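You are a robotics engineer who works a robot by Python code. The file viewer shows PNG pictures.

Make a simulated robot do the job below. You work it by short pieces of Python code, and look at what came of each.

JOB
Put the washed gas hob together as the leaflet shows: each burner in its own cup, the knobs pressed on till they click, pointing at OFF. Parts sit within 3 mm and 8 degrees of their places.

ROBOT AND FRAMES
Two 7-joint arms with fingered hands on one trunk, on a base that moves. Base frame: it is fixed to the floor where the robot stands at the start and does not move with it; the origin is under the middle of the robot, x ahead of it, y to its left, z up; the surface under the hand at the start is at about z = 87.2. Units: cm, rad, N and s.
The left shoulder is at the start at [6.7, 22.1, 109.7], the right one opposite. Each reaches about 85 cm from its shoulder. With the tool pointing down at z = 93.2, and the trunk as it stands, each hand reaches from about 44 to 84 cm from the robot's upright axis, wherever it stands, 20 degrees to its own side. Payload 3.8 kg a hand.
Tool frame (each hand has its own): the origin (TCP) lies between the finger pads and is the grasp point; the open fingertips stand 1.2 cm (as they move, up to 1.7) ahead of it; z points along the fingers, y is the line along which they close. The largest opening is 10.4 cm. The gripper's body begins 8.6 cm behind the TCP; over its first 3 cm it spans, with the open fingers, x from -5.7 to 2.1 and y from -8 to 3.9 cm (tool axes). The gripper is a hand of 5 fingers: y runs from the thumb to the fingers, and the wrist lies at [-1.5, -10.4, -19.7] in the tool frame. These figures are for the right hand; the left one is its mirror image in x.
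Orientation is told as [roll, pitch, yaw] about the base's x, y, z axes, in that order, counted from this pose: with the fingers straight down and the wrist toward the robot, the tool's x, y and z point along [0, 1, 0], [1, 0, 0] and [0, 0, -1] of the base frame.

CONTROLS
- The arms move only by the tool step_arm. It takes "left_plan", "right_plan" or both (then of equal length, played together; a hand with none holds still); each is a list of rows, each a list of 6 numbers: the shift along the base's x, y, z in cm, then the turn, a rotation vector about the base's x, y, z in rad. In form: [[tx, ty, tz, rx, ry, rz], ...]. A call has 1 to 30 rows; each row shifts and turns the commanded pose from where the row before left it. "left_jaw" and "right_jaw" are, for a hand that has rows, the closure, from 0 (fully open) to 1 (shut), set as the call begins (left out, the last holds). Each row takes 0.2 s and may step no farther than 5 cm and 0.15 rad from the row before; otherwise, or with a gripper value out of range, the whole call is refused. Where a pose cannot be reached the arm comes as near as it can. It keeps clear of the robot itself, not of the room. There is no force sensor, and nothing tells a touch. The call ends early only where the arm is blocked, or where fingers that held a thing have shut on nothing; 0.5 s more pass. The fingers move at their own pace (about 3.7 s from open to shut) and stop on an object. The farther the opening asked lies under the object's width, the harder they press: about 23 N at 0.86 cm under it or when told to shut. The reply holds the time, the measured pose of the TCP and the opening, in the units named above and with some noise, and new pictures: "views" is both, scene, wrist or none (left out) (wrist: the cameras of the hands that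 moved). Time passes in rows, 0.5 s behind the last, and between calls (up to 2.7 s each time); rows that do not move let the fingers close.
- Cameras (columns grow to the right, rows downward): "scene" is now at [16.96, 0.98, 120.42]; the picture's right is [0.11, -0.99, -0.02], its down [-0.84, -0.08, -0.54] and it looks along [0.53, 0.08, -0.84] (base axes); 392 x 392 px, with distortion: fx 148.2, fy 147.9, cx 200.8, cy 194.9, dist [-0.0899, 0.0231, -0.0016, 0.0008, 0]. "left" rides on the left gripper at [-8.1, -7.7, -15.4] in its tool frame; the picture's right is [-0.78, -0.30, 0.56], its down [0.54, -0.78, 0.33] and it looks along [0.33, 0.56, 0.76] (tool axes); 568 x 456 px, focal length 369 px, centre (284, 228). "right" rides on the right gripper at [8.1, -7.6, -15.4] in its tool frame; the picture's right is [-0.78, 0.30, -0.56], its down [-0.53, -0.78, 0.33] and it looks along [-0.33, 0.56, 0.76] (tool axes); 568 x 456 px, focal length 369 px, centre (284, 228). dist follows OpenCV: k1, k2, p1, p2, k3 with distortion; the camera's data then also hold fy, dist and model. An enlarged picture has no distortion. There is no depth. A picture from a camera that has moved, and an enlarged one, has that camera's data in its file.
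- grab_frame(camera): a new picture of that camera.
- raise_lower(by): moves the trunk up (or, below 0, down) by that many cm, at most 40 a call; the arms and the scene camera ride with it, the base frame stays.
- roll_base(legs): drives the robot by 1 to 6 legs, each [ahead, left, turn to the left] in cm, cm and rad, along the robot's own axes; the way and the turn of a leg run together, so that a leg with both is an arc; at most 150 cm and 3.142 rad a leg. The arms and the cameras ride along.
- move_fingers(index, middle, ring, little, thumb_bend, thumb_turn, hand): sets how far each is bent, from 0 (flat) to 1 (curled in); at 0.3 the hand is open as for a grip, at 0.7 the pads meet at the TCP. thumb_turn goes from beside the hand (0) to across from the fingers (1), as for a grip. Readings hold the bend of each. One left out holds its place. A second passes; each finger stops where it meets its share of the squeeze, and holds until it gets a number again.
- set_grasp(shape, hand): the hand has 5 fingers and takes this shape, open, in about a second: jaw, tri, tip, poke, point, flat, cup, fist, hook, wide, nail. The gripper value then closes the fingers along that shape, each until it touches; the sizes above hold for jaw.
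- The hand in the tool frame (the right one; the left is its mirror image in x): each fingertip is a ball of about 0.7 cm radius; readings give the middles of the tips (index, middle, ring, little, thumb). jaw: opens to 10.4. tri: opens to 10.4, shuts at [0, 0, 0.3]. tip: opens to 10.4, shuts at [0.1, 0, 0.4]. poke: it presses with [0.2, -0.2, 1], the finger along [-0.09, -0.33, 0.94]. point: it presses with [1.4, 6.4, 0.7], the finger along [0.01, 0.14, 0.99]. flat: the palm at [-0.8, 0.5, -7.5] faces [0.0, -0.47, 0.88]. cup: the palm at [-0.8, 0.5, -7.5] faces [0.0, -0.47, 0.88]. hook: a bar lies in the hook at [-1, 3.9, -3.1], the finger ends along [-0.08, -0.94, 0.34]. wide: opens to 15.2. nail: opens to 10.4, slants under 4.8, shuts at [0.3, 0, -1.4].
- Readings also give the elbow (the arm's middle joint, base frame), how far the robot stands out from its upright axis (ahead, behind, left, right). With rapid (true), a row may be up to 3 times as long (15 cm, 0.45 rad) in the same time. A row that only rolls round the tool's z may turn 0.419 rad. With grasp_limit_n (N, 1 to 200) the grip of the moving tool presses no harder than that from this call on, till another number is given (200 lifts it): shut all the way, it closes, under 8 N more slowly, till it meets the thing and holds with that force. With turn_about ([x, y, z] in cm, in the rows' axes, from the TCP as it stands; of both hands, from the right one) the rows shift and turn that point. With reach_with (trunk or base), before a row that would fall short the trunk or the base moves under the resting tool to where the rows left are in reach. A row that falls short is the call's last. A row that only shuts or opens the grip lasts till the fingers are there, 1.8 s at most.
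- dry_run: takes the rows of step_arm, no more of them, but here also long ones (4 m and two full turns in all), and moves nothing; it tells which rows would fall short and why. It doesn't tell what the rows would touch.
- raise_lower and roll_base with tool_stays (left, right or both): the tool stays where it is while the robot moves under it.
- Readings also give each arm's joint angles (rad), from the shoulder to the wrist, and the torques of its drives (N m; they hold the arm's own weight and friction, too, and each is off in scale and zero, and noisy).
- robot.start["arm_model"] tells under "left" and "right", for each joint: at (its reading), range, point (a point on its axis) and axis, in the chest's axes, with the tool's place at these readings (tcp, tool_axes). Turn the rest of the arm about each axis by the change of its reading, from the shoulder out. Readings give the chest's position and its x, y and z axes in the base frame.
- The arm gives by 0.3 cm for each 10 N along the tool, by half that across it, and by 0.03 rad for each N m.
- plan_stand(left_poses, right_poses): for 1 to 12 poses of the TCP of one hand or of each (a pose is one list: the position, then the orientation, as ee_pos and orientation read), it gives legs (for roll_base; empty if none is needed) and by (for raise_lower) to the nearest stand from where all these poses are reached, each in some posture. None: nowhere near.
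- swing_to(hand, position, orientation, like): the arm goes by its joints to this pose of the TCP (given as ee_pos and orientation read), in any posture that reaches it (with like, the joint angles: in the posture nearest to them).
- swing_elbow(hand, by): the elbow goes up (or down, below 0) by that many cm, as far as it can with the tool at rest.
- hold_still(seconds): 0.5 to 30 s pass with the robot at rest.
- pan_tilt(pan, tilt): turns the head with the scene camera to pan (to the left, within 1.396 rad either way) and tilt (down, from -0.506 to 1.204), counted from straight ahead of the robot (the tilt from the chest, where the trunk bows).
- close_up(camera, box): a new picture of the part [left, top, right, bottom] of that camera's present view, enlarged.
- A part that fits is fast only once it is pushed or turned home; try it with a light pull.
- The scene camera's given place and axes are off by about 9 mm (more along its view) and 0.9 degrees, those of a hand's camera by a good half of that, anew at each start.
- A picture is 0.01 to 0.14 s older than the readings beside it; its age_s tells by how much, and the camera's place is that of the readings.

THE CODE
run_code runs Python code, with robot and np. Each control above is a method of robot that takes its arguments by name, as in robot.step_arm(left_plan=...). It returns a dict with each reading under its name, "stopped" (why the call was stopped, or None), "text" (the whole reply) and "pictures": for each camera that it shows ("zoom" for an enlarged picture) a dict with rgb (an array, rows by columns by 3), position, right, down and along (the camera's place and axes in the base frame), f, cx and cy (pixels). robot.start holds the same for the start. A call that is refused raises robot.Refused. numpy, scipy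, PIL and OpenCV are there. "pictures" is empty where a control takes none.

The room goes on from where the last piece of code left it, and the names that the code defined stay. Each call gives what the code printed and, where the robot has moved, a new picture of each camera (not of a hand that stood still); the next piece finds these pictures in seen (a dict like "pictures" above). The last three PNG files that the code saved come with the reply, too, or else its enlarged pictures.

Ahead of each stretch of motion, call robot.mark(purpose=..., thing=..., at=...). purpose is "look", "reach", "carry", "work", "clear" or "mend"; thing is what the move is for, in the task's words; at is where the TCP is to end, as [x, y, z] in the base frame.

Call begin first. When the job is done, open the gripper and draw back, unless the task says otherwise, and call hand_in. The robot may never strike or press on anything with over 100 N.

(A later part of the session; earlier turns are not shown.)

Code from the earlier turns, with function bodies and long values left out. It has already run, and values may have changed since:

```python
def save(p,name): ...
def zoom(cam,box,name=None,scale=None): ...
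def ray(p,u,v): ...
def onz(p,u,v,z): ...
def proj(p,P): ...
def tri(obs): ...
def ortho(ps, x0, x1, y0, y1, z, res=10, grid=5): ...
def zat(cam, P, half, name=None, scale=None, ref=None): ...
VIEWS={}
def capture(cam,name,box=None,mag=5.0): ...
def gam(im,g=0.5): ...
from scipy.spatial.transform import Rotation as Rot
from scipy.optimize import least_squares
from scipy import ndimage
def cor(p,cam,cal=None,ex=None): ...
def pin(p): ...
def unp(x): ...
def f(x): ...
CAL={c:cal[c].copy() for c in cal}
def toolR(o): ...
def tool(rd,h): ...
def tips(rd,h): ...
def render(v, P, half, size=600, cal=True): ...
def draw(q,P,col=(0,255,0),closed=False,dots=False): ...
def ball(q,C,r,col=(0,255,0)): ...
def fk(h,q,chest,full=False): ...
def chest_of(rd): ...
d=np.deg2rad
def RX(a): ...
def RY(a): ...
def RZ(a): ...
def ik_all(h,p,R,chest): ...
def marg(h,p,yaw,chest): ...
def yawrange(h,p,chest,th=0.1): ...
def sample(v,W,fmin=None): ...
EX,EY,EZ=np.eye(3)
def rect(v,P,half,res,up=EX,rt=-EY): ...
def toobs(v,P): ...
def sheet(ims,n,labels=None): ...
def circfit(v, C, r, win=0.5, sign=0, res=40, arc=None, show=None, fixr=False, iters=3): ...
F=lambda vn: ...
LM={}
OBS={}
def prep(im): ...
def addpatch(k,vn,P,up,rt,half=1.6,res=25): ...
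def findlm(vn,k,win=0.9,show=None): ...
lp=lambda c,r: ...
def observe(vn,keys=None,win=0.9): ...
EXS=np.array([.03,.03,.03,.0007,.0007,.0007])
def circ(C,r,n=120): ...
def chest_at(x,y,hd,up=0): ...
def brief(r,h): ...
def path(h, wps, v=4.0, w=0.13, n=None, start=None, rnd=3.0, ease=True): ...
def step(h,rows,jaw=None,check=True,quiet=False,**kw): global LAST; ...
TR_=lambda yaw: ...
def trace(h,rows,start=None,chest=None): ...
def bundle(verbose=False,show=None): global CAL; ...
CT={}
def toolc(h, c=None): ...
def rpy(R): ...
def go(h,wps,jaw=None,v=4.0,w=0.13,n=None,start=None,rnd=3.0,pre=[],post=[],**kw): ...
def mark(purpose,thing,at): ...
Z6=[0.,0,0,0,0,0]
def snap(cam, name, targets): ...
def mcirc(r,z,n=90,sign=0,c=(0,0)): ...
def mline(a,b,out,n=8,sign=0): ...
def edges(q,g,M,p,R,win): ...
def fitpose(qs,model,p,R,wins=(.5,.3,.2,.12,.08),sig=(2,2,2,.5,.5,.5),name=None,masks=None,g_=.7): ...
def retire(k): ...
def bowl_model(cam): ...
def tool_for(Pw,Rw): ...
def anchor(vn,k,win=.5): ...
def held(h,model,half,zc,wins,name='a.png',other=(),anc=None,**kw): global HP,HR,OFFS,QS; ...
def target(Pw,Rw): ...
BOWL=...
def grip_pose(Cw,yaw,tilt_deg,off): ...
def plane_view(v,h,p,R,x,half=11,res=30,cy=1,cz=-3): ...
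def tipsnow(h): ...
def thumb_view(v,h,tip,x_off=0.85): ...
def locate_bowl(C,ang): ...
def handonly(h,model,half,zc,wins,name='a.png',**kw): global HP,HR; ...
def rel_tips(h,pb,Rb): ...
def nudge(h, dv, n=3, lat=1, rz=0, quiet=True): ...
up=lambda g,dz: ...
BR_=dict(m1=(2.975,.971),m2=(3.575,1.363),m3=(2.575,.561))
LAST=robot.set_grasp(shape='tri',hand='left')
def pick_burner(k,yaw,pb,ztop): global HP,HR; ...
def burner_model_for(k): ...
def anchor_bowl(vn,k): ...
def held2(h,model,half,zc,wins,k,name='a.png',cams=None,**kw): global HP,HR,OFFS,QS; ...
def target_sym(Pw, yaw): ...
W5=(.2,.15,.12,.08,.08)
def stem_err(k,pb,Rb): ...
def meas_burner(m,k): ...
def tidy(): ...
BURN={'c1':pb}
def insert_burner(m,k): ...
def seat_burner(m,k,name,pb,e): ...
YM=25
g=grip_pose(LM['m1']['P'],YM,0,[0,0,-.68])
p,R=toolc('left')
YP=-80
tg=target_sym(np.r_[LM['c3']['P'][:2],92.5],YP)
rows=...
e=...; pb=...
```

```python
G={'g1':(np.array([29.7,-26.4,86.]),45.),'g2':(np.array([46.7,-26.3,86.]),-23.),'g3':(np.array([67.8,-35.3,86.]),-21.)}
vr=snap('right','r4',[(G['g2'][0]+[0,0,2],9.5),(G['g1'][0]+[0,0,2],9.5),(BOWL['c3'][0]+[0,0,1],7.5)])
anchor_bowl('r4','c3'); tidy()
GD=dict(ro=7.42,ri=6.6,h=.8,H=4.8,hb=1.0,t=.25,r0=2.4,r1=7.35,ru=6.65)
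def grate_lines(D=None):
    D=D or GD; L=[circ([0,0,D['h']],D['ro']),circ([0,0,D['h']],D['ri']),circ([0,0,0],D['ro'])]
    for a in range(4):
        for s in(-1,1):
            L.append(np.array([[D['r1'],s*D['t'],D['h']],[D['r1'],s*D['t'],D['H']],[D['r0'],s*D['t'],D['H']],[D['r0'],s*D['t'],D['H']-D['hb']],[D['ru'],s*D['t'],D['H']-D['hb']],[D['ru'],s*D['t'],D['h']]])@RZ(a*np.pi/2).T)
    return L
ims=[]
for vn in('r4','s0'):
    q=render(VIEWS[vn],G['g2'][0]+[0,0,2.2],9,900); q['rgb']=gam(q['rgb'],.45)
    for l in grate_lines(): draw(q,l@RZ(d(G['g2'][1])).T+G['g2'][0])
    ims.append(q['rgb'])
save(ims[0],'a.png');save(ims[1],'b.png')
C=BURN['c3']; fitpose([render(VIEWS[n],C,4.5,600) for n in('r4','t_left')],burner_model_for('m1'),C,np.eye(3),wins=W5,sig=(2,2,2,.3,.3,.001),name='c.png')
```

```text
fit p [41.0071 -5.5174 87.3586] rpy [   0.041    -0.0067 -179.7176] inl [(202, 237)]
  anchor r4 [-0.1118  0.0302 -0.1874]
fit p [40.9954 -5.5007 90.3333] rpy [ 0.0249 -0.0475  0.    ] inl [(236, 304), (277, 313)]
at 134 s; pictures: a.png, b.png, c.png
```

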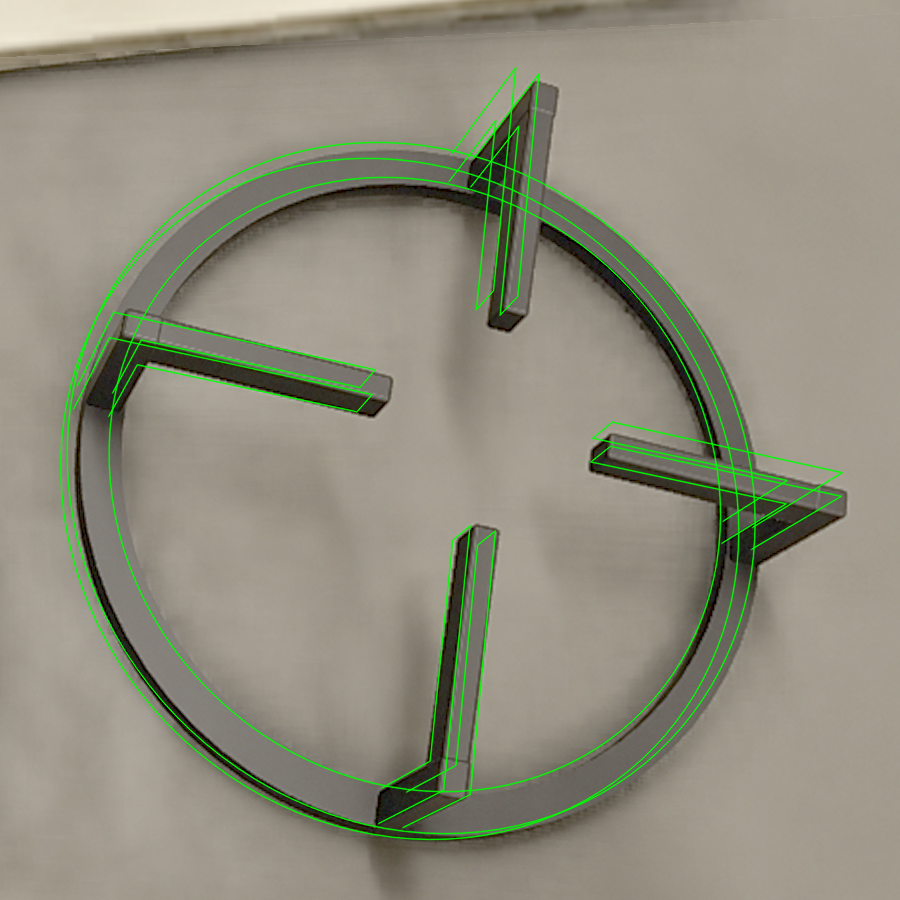

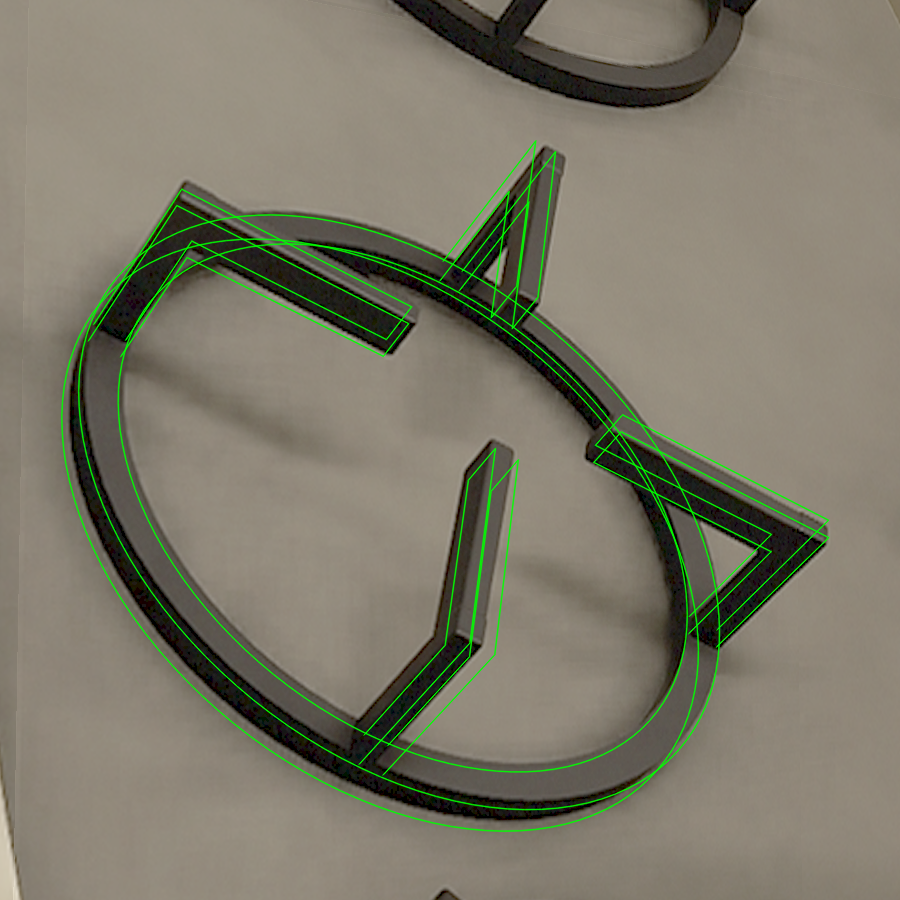

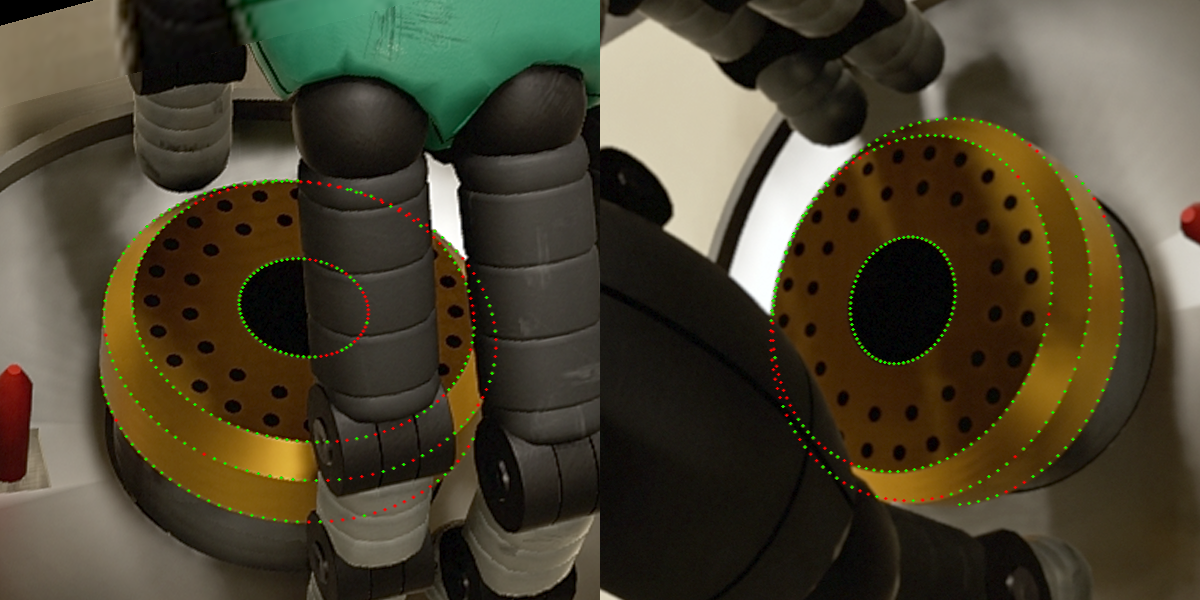

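```python
def ebox(lo,hi,dens=3.):
    lo,hi=np.array(lo,float),np.array(hi,float); out=[]
    for a in range(3):
        b,c=(a+1)%3,(a+2)%3; n=max(2,int((hi[a]-lo[a])*dens)) if not isinstance(dens,tuple) else dens[a]
        for sb in(0,1):
            for sc in(0,1):
                P=np.zeros((n,3)); P[:,a]=lo[a]+(hi[a]-lo[a])*(np.arange(n)+1)/(n+1); P[:,b]=(lo,hi)[sb][b]; P[:,c]=(lo,hi)[sc][c]
                out.append(np.c_[P,np.tile(np.eye(3)[a],(n,1)),np.tile(np.eye(3)[b]*(2*sb-1),(n,1)),np.tile(np.eye(3)[c]*(2*sc-1),(n,1))])
    return np.vstack(out)
def ecirc(r,z,sr,sz,n=100):
    c=mcirc(r,z,n); return np.c_[c[:,:6],c[:,6:9]*sr,np.tile([0,0,sz],(n,1))]
def sil(E,cam,sign=1,mask=False):
    v=cam-E[:,:3]; a=(v*E[:,6:9]).sum(1); b=(v*E[:,9:12]).sum(1); m=a*b<0
    M=np.c_[E[:,:6],(E[:,6:9]+E[:,9:12])/np.sqrt(2),np.full(len(E),sign)]
    return (M,m) if mask else M[m]
def grate_edges(D):
    E=[ecirc(D['ro'],D['h'],1,1),ecirc(D['ro'],0,1,-1),ecirc(D['ri'],D['h'],-1,1),ecirc(D['ri'],0,-1,-1)]
    B=np.vstack([ebox([D['r0'],-D['t'],D['H']-D['hb']],[D['r1'],D['t'],D['H']],(14,2,3)),ebox([D['ru'],-D['t'],D['h']],[D['r1'],D['t'],D['H']-D['hb']],(0,0,8))])
    for a in range(4): E.append((B.reshape(-1,4,3)@RZ(a*np.pi/2).T).reshape(-1,12))
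    return np.vstack(E)
def grate_inside(P,D):
    r=np.hypot(P[...,0],P[...,1]); z=P[...,2]; a=np.maximum(abs(P[...,0]),abs(P[...,1])); b=np.minimum(abs(P[...,0]),abs(P[...,1]))
    return ((r>D['ri'])&(r<D['ro'])&(z>0)&(z<D['h']))|((b<D['t'])&(a<D['r1'])&(z<D['H'])&(((a>D['r0'])&(z>D['H']-D['hb']))|((a>D['ru'])&(z>0))))
def vis_mask(M,cam,inside,L=9,off=.12):
    v=cam-M[:,:3]; v/=np.linalg.norm(v,axis=1)[:,None]; o=np.cross(M[:,3:6],v); o/=np.linalg.norm(o,axis=1)[:,None]+1e-9; o*=np.sign((o*M[:,6:9]).sum(1))[:,None]
    return ~inside((M[:,:3]+off*o)[:,None]+np.arange(-L,L,.08)[None,:,None]*v[:,None]).any(1)
def grate_model(cam,mask=False):
    M,m=sil(grate_edges(GD),cam,1,True); m&=vis_mask(M,cam,lambda P:grate_inside(P,GD))
    return (M,m) if mask else M[m]
def fitdims(qs,D,edges_fn,model,p,R,keys,wins=(.15,.1,.08)):
    gs=[ndimage.gaussian_filter(np.sqrt(q['rgb'].astype(float).mean(2)+2),1.2) for q in qs]
    for win in wins:
        dat=[]
        for q,g in zip(qs,gs):
            M,m=model(R.T@(q['position']-p),True); e,nr,ok,sc=edges(q,g,M,p,R,win); ok&=m; dat.append((q,ok,e[ok],nr[ok],sc))
        def res(x):
            X=edges_fn({**D,**dict(zip(keys,x[3:]))})[:,:3]@(RZ(x[2])@R).T+p+[x[0],x[1],0]
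            return np.concatenate([((proj(q,X[ok])-e)*nr).sum(1)/sc for q,ok,e,nr,sc in dat])
        s=least_squares(res,np.r_[0,0,0,[D[k] for k in keys]],loss='cauchy',f_scale=.02); p=p+[s.x[0],s.x[1],0]; R=RZ(s.x[2])@R; D.update(zip(keys,s.x[3:]))
    print({k:round(float(v),3) for k,v in D.items()},p,np.rad2deg(np.arctan2(R[1,0],R[0,0])),(np.abs(s.fun)<.03).mean()); return p,R
C=G['g2'][0]+[0,0,2.2]; qs=[render(VIEWS[n],C,9,720) for n in('r3','s0','s1')]
p_,R_=fitpose(qs,grate_model,G['g2'][0]+[.15,0,0],RZ(d(-24.5)),wins=(.3,.2,.15,.1),sig=(2,2,.003,.001,.001,.3))
p_,R_=fitdims(qs,GD,grate_edges,grate_model,np.r_[p_[:2],85.98],RZ(np.arctan2(R_[1,0],R_[0,0])),list(GD))
fitpose(qs,grate_model,p_,R_,wins=(.1,.08),name='a.png')
GP={'g2':(p_,R_)}
for k,vns in(('g1',('r3','s0','s1')),('g3',('s0','s1'))):
    qs=[render(VIEWS[n],G[k][0]+[0,0,2.2],9,720) for n in vns]
    GP[k]=fitpose(qs,grate_model,G[k][0],RZ(d(G[k][1])),wins=(.5,.3,.2,.15,.1,.08),sig=(2,2,.003,.001,.001,.3),name='b.png' if k=='g1' else 'c.png')
```

```text
fit p [ 46.8952 -26.47    85.985 ] rpy [ -0.1679   0.1244 -25.0177] inl [(140, 320), (178, 297), (206, 284)]
{'ro': 7.405, 'ri': 6.6, 'h': 0.762, 'H': 4.618, 'hb': 0.998, 't': 0.262, 'r0': 2.229, 'r1': 7.379, 'ru': 6.678} [ 46.9251 -26.4801  85.98  ] -24.985684267823647 0.8761609907120743
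fit p [ 46.9248 -26.4814  85.9794] rpy [ -0.0363  -0.0157 -24.9936] inl [(287, 327), (288, 324), (278, 318)]
fit p [ 29.9093 -26.4717  85.9941] rpy [ 0.0044  0.0256 45.0011] inl [(123, 155), (276, 313), (268, 305)]
fit p [ 68.82   -35.8972  85.9961] rpy [  0.0006  -0.1396 -21.1966] inl [(313, 340), (300, 331)]
at 134 s; pictures: a.png, b.png, c.png
```

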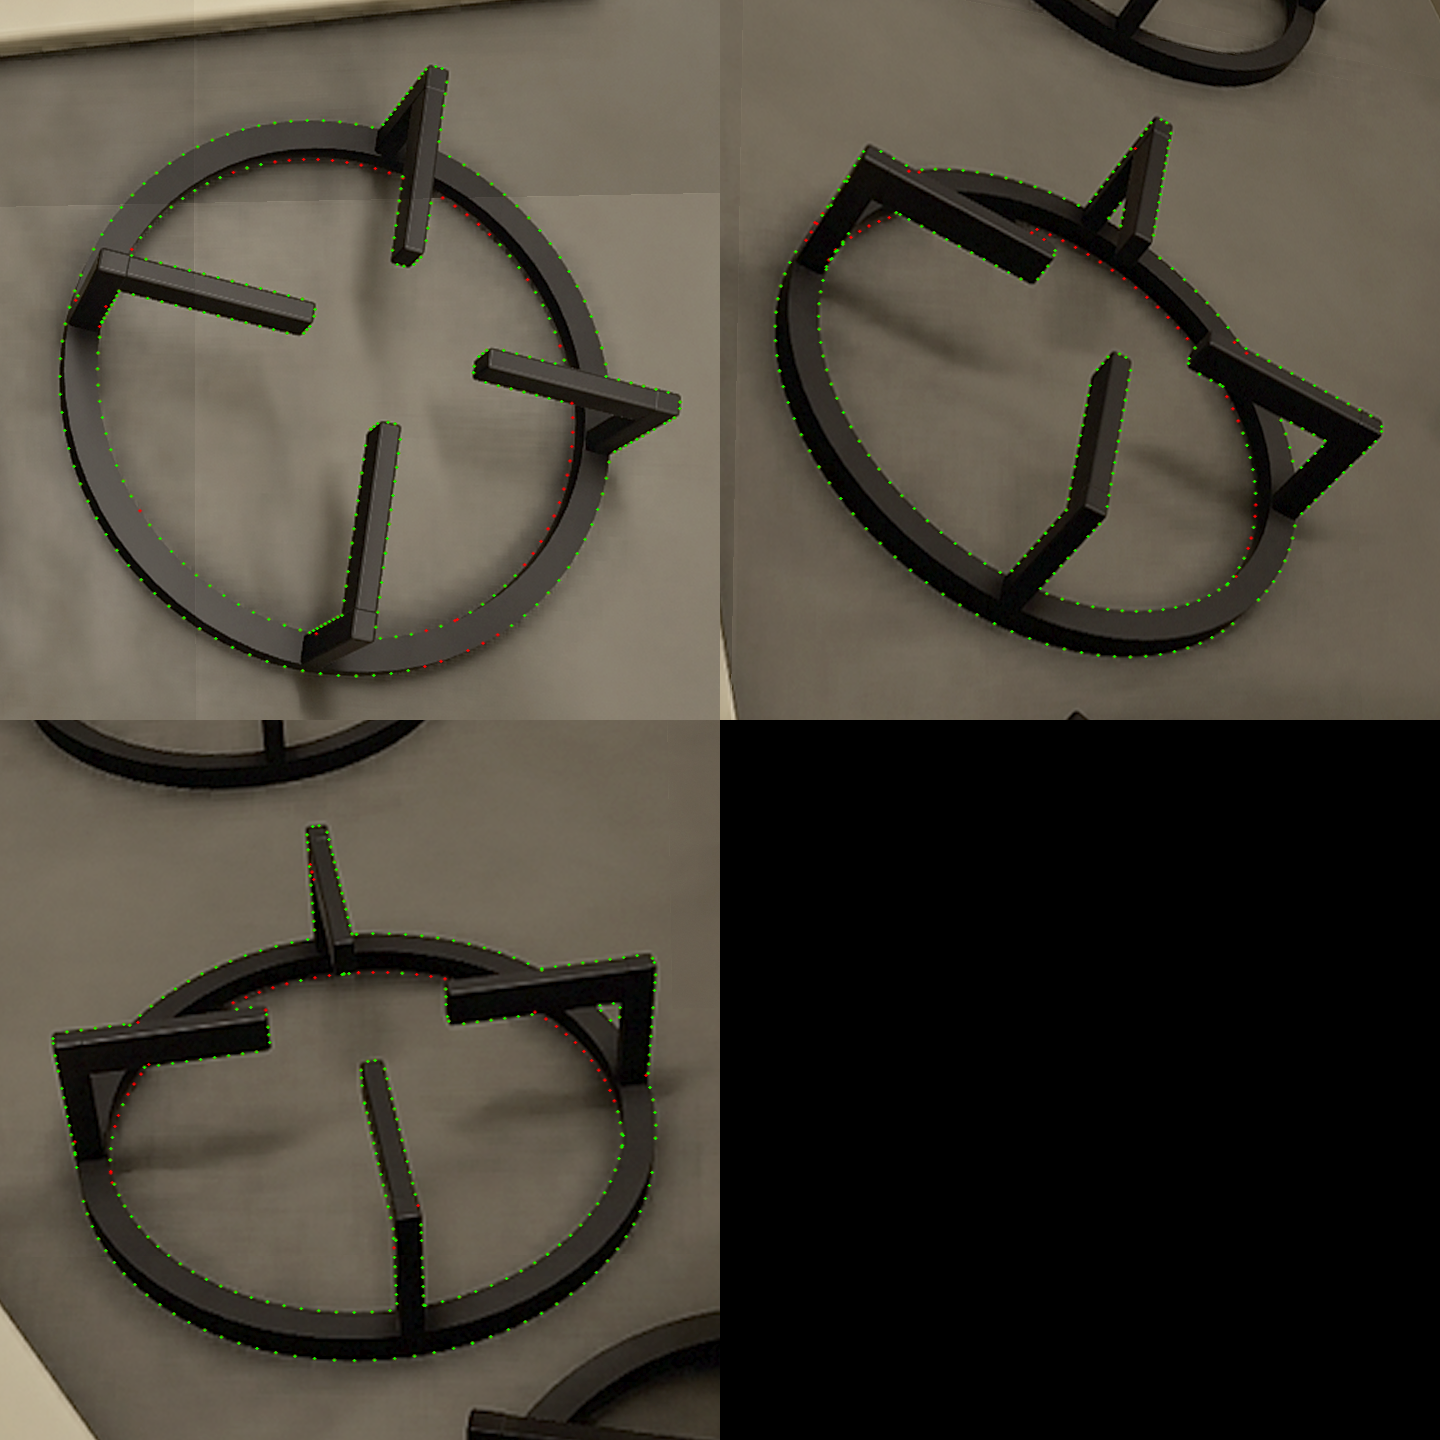

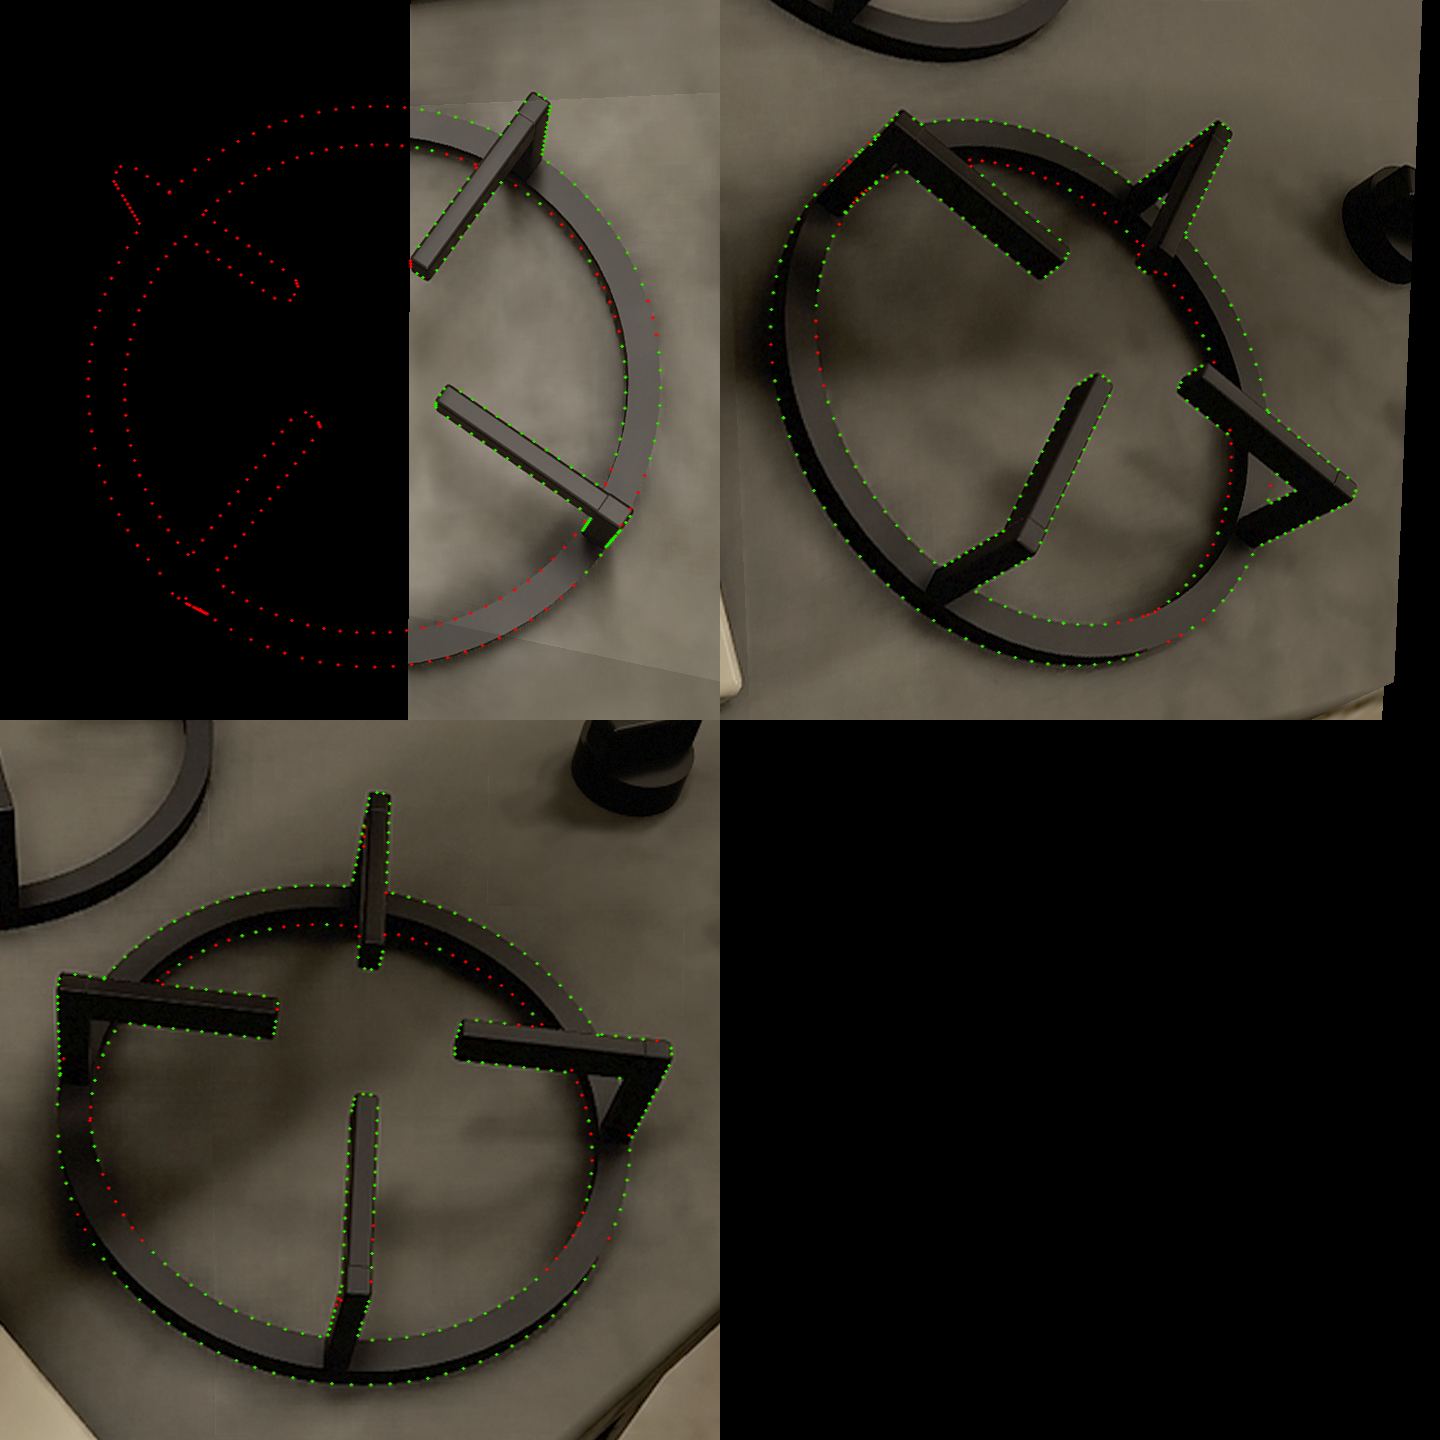

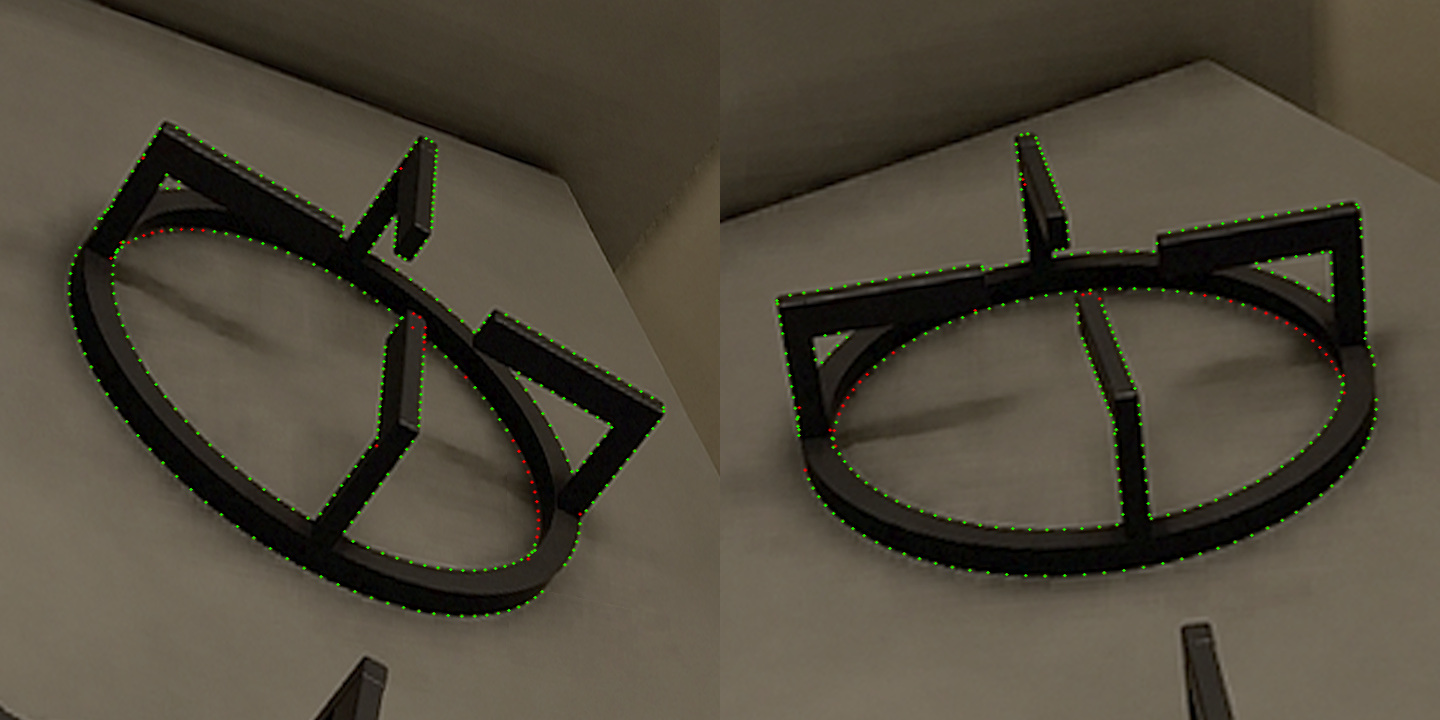

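```python
Pl=np.array([LM[k]['P'] for k in LM if k[0]=='L' and 'sd' in LM[k]]); c0=Pl.mean(0); nrm=np.linalg.svd(Pl-c0)[2][2]; nrm*=np.sign(nrm[2])
lrt2=np.cross(EZ,nrm); lrt2/=np.linalg.norm(lrt2); lup2=np.cross(nrm,lrt2); print(lrt2,lup2)
im,_,_=rect(VIEWS['s1'],LM['L14']['P']-1.7*lup2,7.5,70,lup2,lrt2); save(gam(im,.7)[180:-180],'a.png')
def campose(h,p,Rt):
    Rc=Rt@CT[h][1]; return dict(position=np.array(p)+Rt@CT[h][0],right=Rc[:,0],down=Rc[:,1],along=Rc[:,2],f=368.7,cx=284.,cy=228.)
ptsv=np.array([[27.8,19,89],[27.8,4,92],[40.9,28.5,89],[47.9,11.5,92],[40.9,-5.5,92]])
for P_,y_,t_ in[([37,54,99],-90,-18),([37,54,99],-75,-18),([37,54,99],-70,-12),([37,54,104],-70,0)]:
    g=grip_pose(P_,y_,t_,[0,0,0]); Rt=Rot.from_rotvec(g[2]).as_matrix()@TR_(y_); c=campose('left',g[0],Rt); s=ik_all('left',g[0],Rt,chest_of(LAST))
    print(P_,y_,t_,c['position'],np.round(proj(c,ptsv)).tolist(),s[1].max())
ch=chest_of(LAST)
for k,ys in(('g1',(45,135,-45)),('g2',(65,-25)),('g3',(-21.2,))):
    print(k,[(y,round(marg('right',grip_pose(GP[k][0],y,0,[3.45,0,4.43])[0],d(y),ch),2)) for y in ys])
for k in('c1','c2','c3'): print(k,[(y,[round(marg('right',grip_pose(np.r_[LM[k]['P'][:2],z_],y,0,[3.45,0,4.43])[0],d(y),ch),2) for z_ in(87.2,92)]) for y in(-45,45,135)])
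```

```text
[-0.0221 -0.9998  0.    ] [ 0.4994 -0.011   0.8663]
[37, 54, 99] -90 -18 [ 28.89    66.0468 111.3203] [[357.0, 88.0], [322.0, 40.0], [287.0, 186.0], [229.0, 141.0], [256.0, 77.0]] 0.35832708340002295
[37, 54, 99] -75 -18 [ 26.0484  63.5373 111.3203] [[430.0, 49.0], [403.0, -17.0], [332.0, 153.0], [283.0, 91.0], [325.0, 18.0]] 0.4899353435172047
[37, 54, 99] -70 -12 [ 25.7219  61.2743 112.5121] [[444.0, 9.0], [419.0, -75.0], [334.0, 122.0], [284.0, 48.0], [330.0, -38.0]] 0.5529603592213268
[37, 54, 104] -70 0 [ 26.7626  58.4149 119.44  ] [[428.0, -10.0], [400.0, -113.0], [326.0, 108.0], [263.0, 19.0], [302.0, -85.0]] 0.45915859073110843
g1 [(45, np.float64(0.37)), (135, np.float64(0.59)), (-45, np.float64(-0.09))]
g2 [(65, np.float64(0.93)), (-25, np.float64(0.43))]
g3 [(-21.2, np.float64(0.45))]
c1 [(-45, [np.float64(0.02), np.float64(0.02)]), (45, [np.float64(0.53), np.float64(0.53)]), (135, [-9, np.float64(-0.05)])]
c2 [(-45, [np.float64(0.46), np.float64(0.46)]), (45, [np.float64(0.76), np.float64(0.71)]), (135, [np.float64(0.37), np.float64(0.46)])]
c3 [(-45, [np.float64(0.24), np.float64(0.17)]), (45, [np.float64(0.38), np.float64(0.33)]), (135, [np.float64(0.69), np.float64(0.65)])]
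at 134 s; pictures: a.png
```

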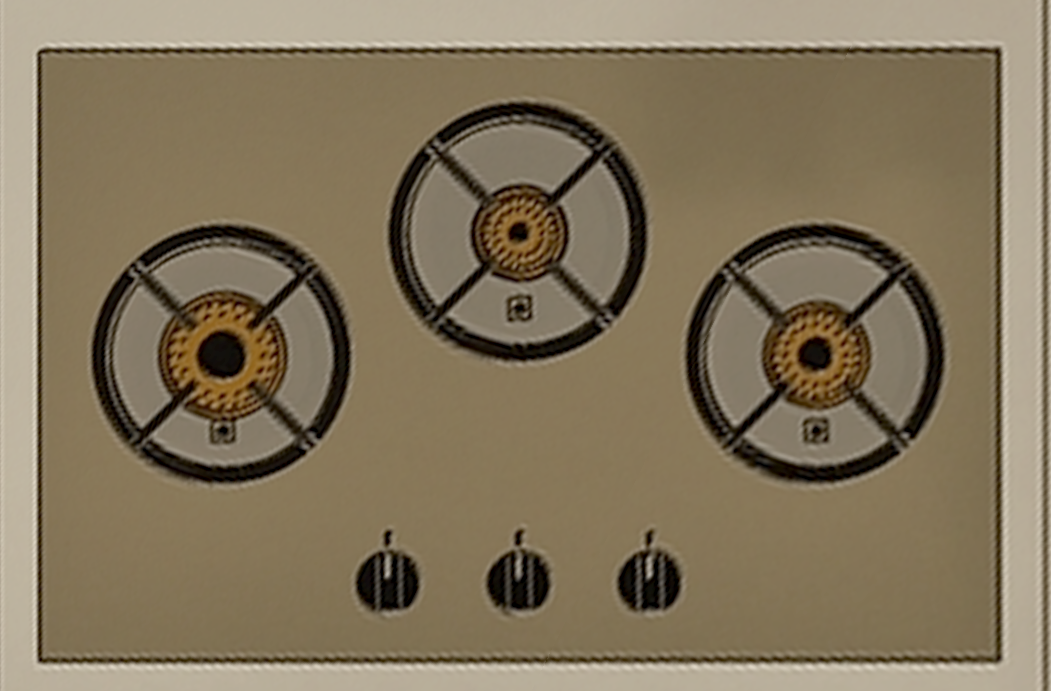

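```python
GOFF=[3.45,0,4.43]; YG=65
g=grip_pose(GP['g2'][0],YG,0,GOFF)
mark('reach','middle pan support (left hand draws back)',g[0])
LAST=robot.set_grasp(shape='tri',hand='right')
p,R=toolc('left'); park=grip_pose([38,55,98],-82,-20,[0,0,0])
rl=path('left',[(p+[0,0,4],-80),(p+[0,4,6.5],-80),park],v=4.2,rnd=2,start=(p,R)); rr=path('right',[up(g,7),up(g,2.6)],n=len(rl),start=toolc('right'),rnd=3)
r=robot.dry_run(left_plan=rl,right_plan=rr); print(len(rl),r['text'])
assert r['text'].count('fall short')==0
LAST=robot.step_arm(left_plan=rl,right_plan=rr,left_jaw=0.1,right_jaw=0.72); brief(LAST,['left','right'])
LAST=robot.pan_tilt(pan=-0.1,tilt=0.95)
capture('scene','s6',[60,40,340,290]); capture('left','l6',[100,0,480,260],mag=4)
for k in('c1','c2','c3'): retire(k)
for vn in('s6','l6'):
    print(vn,observe(vn)); print(np.array([findlm(vn,k)-LM[k]['P'] for k in LM if (vn,k) in OBS and k[0]!='L']))
p,R=toolc('right'); HP,HR=R.T@(GP['g2'][0]-p),R.T@GP['g2'][1]
pb,Rb=handonly('right',grate_model,9.5,2.2,(.4,.3,.2,.15,.12,.08,.08),sig=(2,2,2,.1,.1,.1)); print(pb-GP['g2'][0])
```

```text
18 every row is in reach
left fingertips at the last pose, as now bent (base frame): [[37.6, 50.7, 99.4], [39.4, 50.9, 99.4], [40.0, 58.0, 103.3], [41.1, 58.6, 103.8], [37.3, 59.3, 96.4]]
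right fingertips at the last pose, as now bent (base frame): [[51.8, -22.2, 92.7], [53.3, -22.8, 92.6], [52.0, -29.5, 98.4], [53.0, -30.2, 98.8], [47.5, -33.1, 92.9]]
t 138.9 stopped None | base [1.61, 7.94, 0.003] chest [0.42, 7.86, 124.9]
left [37.91, 55.2, 98.26] [  0.11 -20.   -82.1 ] gap 9.46 tri [0.34, 0.34, 0.95, 0.96, 0.33, 0.98]
  tips [[-0.9, 5.39, 0.38], [0.88, 5.39, 0.38], [2.53, -0.68, -5.57], [3.7, -0.99, -6.22], [-0.07, -5.53, 0.27]]
  q [0.986, 1.529, -1.258, 1.23, 2.628, -1.543, -1.93] tq [8.69, 8.32, 7.2, -0.74, 0.76, -0.21, 0.04] elbow [8.11, 59.18, 123.04]
right [50.07, -28.0, 92.93] [ 0.06 -0.06 64.8 ] gap 2.8 tri [0.59, 0.59, 0.95, 0.96, 0.59, 1.0]
  tips [[0.9, 2.15, 0.39], [-0.89, 2.14, 0.4], [-2.49, -0.76, -5.48], [-3.58, -0.88, -6.1], [0.06, -2.23, 0.28]]
  q [0.951, 1.244, -1.073, 1.459, 1.977, -1.077, -1.154] tq [10.57, 4.7, 11.26, 2.84, 0.51, 0.23, 0.04] elbow [14.67, -40.87, 118.39]
["left joints allow a turn about the tool's z of: [1.396, -2.269]", "right joints allow a turn about the tool's z of: [3.665, -2.094]"]
s6 ['L0', 'L1', 'L2', 'L3', 'L4', 'L5', 'L6', 'L7', 'L8', 'L9', 'L10', 'L11', 'L12', 'L13', 'L14', 'L15', 'L16', 'L17', 'L18', 'L19', 'Lr0', 'Lr1', 'Lr2', 'off1', 'off2', 'off3']
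[[-0.0111 -0.0006  0.    ]
 [-0.0101 -0.0026  0.    ]
 [-0.0116 -0.0001  0.    ]]
l6 ['L13', 'L14', 'L15', 'L16', 'L17', 'L18', 'Lr1', 'Lr2', 'off1', 'off2', 'off3']
[[-0.0808  0.2728  0.    ]
 [-0.085   0.2922  0.    ]
 [-0.0887  0.2905  0.    ]]
fit p [ 46.9954 -26.2377  86.1029] rpy [  0.1524  -0.0106 -25.0069] inl [(234, 291)]
  in hand [3.4222 0.233  6.8866]
[0.0703 0.2424 0.1229]
at 141 s; pictures: scene, right, left, a.png
```

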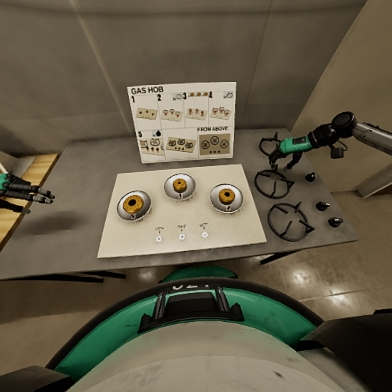

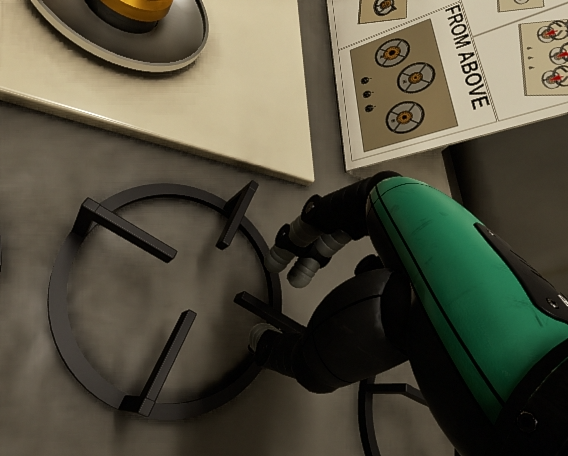

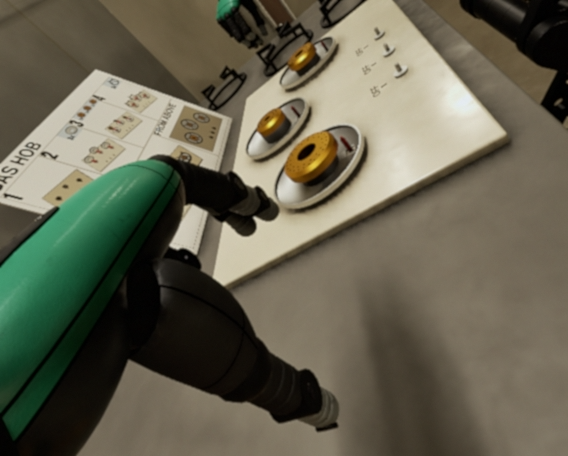

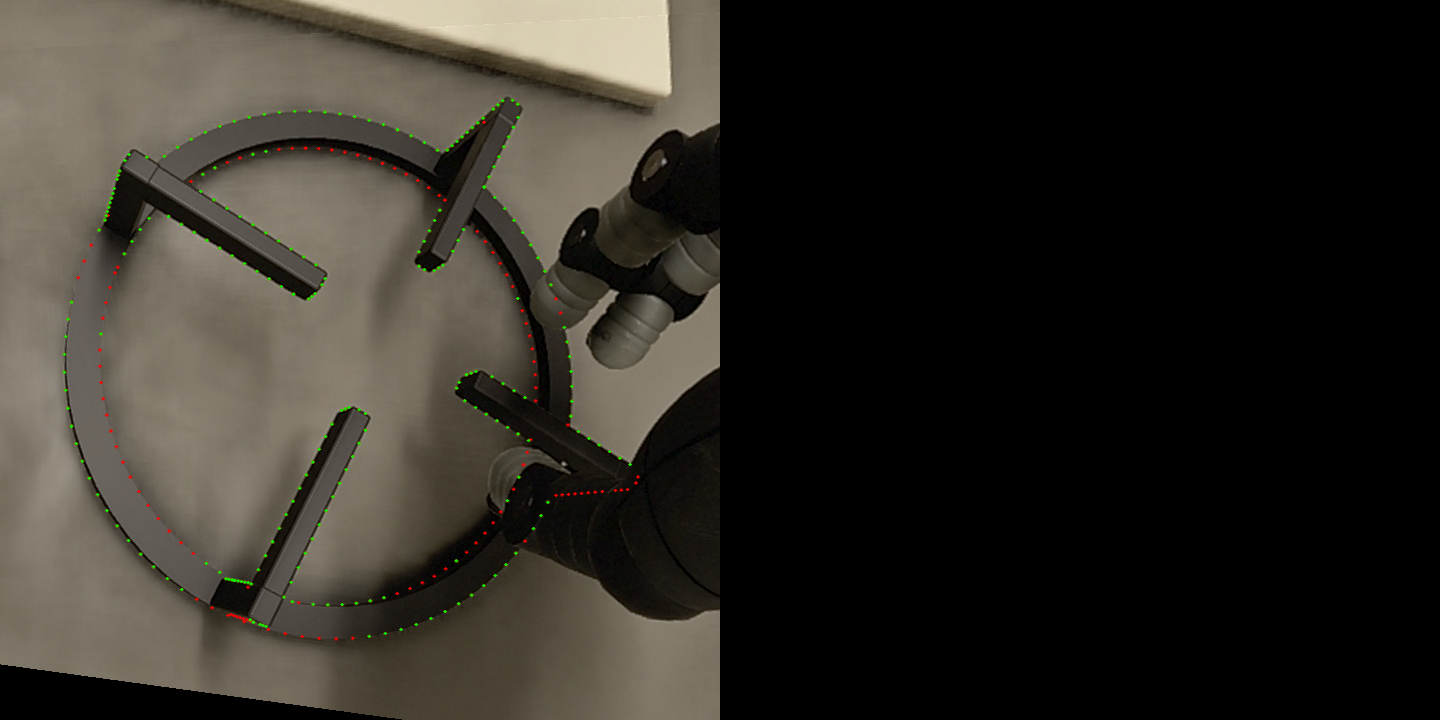

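```python
capture('right','r5',[300,0,568,180],mag=4); print(observe('r5'))
src_ex=EXS
class _E:  # per-camera spread of the reported place
    pass
vs_sorted=lambda:sorted({o[0] for o in OBS})
EXS=np.array([[.02,.02,.02,.0004,.0004,.0004] if VIEWS[vn]['cam']=='scene' else [.07,.07,.07,.0015,.0015,.0015] for vn in vs_sorted()])
old={k:LM[k]['P'].copy() for k in LM}; oldCAL={c:CAL[c].copy() for c in CAL}; oldex={n:VIEWS[n].get('ex') for n in VIEWS}
bundle(True); print('shift',LM['c1']['P']-old['c1'],LM['c3']['P']-old['c3'])
T,Tt=tipsnow('right'); p,R=toolc('right'); T=p+np.array(LAST['right_fingertips'])@R.T; ims=[]
for cam in('right','scene'):
    q=render(snap(cam,'t_'+cam,[(p,4.5)]),p,4,720); q['rgb']=gam(q['rgb'],.5)
    for t in T[[0,1,4]]: ball(q,t,.7)
    ims.append(q['rgb'])
save(sheet(ims,2),'a.png')
```

```text
['L13', 'L14', 'L15', 'L16', 'L17']
cost 25.004185495359707 643
scene [ 0.2134 -0.7907  1.228  -0.003  -0.0038  0.0044  0.0001] [0.0191 0.0408 0.0357 0.0004 0.0006 0.0006 0.0006]
left [ 0.0909  0.1016 -0.0538 -0.0006  0.0103  0.0045  0.0002] [0.0606 0.0728 0.0973 0.0013 0.0011 0.0009 0.0017]
right [ 0.145  -0.4127 -1.1178 -0.0009  0.001  -0.0063 -0.001 ] [0.0554 0.0591 0.0905 0.0011 0.001  0.0009 0.0019]
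l0 6 rms 0.18 max 0.3 m2 [-0.0433  0.0016 -0.0119 -0.0009  0.0006  0.    ]
l1 11 rms 0.11 max 0.3 L6 [-0.0319  0.004   0.0412  0.0007  0.0004 -0.0009]
l2 8 rms 0.17 max 0.3 L8 [ 0.0176 -0.0417 -0.0216 -0.0003  0.      0.0001]
l3 7 rms 0.11 max 0.3 L10 [-0.0032  0.019  -0.0268  0.0002 -0.0002  0.0002]
l6 11 rms 0.20 max 0.7 L16 [ 0.035  -0.0548  0.0382 -0.0005  0.0001 -0.0001]
r0 13 rms 0.15 max 0.3 Lr1 [-0.0334  0.0853  0.0589 -0.0009  0.0001  0.0011]
r1 21 rms 0.11 max 0.3 L6 [ 0.0295 -0.0574  0.0279 -0.0006 -0.0013  0.0002]
r2 20 rms 0.10 max 0.3 L16 [-0.0093 -0.005   0.0702  0.0001 -0.0005 -0.0004]
r3 8 rms 0.14 max 0.4 c3 [ 0.0507  0.0635 -0.0309  0.0005  0.0002 -0.0001]
r5 5 rms 0.17 max 0.3 L16 [-0.0147 -0.066  -0.0884 -0.0017  0.0013 -0.0005]
s0 24 rms 0.15 max 0.3 b2 [ 0.0023  0.0083 -0.003  -0.     -0.      0.    ]
s1 12 rms 0.11 max 0.3 L16 [-0.0045 -0.0009  0.004   0.     -0.0001 -0.    ]
s2 26 rms 0.12 max 0.3 off1 [-0.0009  0.0063 -0.0022 -0.0001  0.      0.    ]
s3 31 rms 0.14 max 0.5 m1 [-0.0011 -0.0007  0.0092  0.0001 -0.0001  0.    ]
s4 29 rms 0.16 max 0.6 b2 [ 0.0041 -0.0083 -0.0061 -0.      0.     -0.0001]
s6 26 rms 0.08 max 0.3 L16 [ 0.0002 -0.0005 -0.0015 -0.      0.      0.    ]
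off1 [31.2656 19.0237 87.1831]
off2 [31.2868 11.4925 87.1885]
off3 [31.3094  3.964  87.1889]
shift [-0.0257  0.0282  0.0158] [-0.0156  0.0467  0.0084]
at 141 s; pictures: scene, a.png
```

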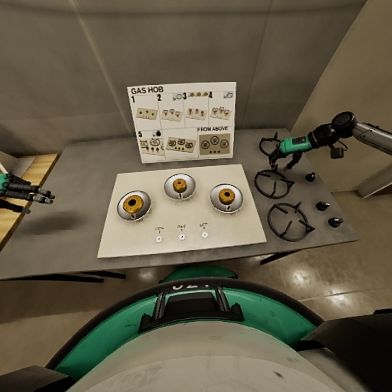

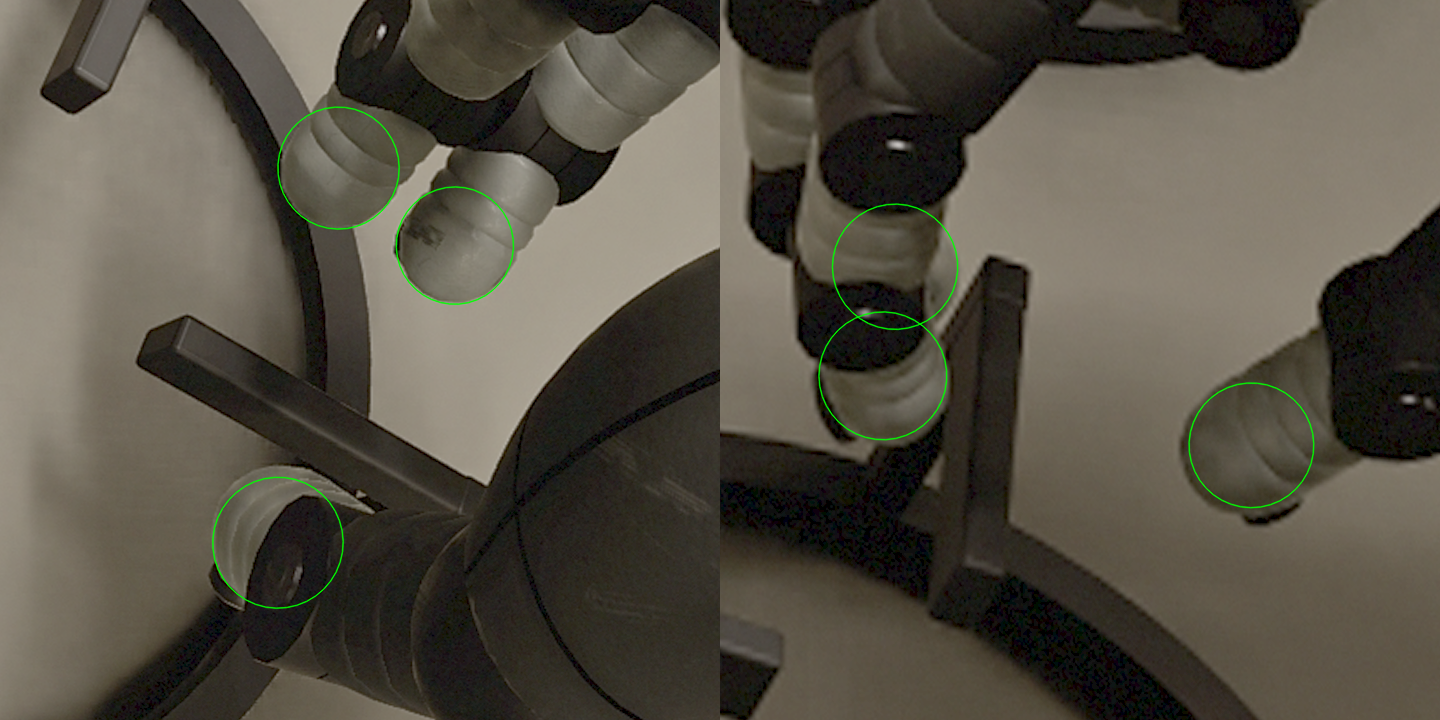

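```python
for k in BOWL: BOWL[k]=(BOWL[k][0]+LM[k]['P']-old[k],BOWL[k][1])
for k in GP: GP[k]=(GP[k][0]+[-.01,.06,0],GP[k][1])
WG=(.3,.2,.15,.12,.08,.08)
pb,Rb=handonly('right',grate_model,9.5,2.2,WG,sig=(2,2,2,.1,.1,.1))
def part_tips(h,pb,Rb):
    p,R=toolc(h); T=(p+np.array(LAST[h+'_fingertips'])[[0,1,4]]@R.T-pb)@Rb; print('  tips in part:',np.round(T,2).tolist())
GOFF=[3.5,0,4.40]
g=grip_pose(pb,YG,0,GOFF); P0,R0_=pb.copy(),Rb.copy()
go('right',[g],n=4,jaw=0.82,quiet=True)
p,R=toolc('right'); HP,HR=R.T@(P0-p),R.T@R0_
pb,Rb=handonly('right',grate_model,9.5,2.2,WG,sig=(2,2,2,.1,.1,.1)); part_tips('right',pb,Rb)
e=R@(HP-GOFF); print(e)
step('right',[[float(t) for t in np.r_[e*.8,0,0,0]]]+[Z6]*4,jaw=1.0,grasp_limit_n=200)
HP=np.array(GOFF)
pb,Rb=handonly('right',grate_model,9.5,2.2,WG,sig=(2,2,2,.1,.1,.1)); part_tips('right',pb,Rb)
```

```text
fit p [ 46.9778 -26.2484  86.0247] rpy [  0.1203   0.0026 -24.9947] inl [(234, 292)]
  in hand [3.4338 0.2155 6.9647]
  toolc [ 50.2219 -27.8306  90.3935] [-0.181   0.394  64.8398] err [ 0.0721 -0.1031 -0.0313]
fit p [ 47.0414 -26.4454  85.9133] rpy [ -0.0566   0.073  -24.8731] inl [(231, 284)]
  in hand [ 3.4818 -0.0676  4.4697]
  tips in part: [[2.55, 1.67, 4.06], [4.43, 1.61, 4.06], [3.49, -1.74, 4.17]]
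[-0.0123 -0.0695 -0.0692]
t 143.9 stopped None | base [1.61, 7.94, 0.003] chest [0.5, 7.99, 124.9]
right [50.19, -27.68, 90.5] [-0.17  0.52 65.03] gap 0.0 tri [0.7, 0.7, 1.0, 1.0, 0.7, 1.0]
  tips [[0.75, 0.59, 0.42], [-0.55, 0.63, 0.32], [-2.54, -0.58, -6.48], [-3.56, -0.56, -6.99], [-0.03, -0.82, 0.32]]
  q [0.96, 1.218, -1.14, 1.426, 1.984, -1.026, -1.187] tq [12.47, 5.15, 12.39, 1.99, 0.51, 0.28, 0.02] elbow [15.2, -40.63, 117.88]
["right joints allow a turn about the tool's z of: [3.665, -2.094]"]
fit p [ 46.8937 -26.3629  85.9757] rpy [  0.0061  -0.1079 -22.8981] inl [(231, 278)]
  in hand [ 3.4651 -0.0413  4.3992]
  tips in part: [[2.72, 0.55, 3.98], [4.02, 0.55, 4.09], [3.45, -0.88, 4.09]]
at 144 s; pictures: scene, right, a.png
```

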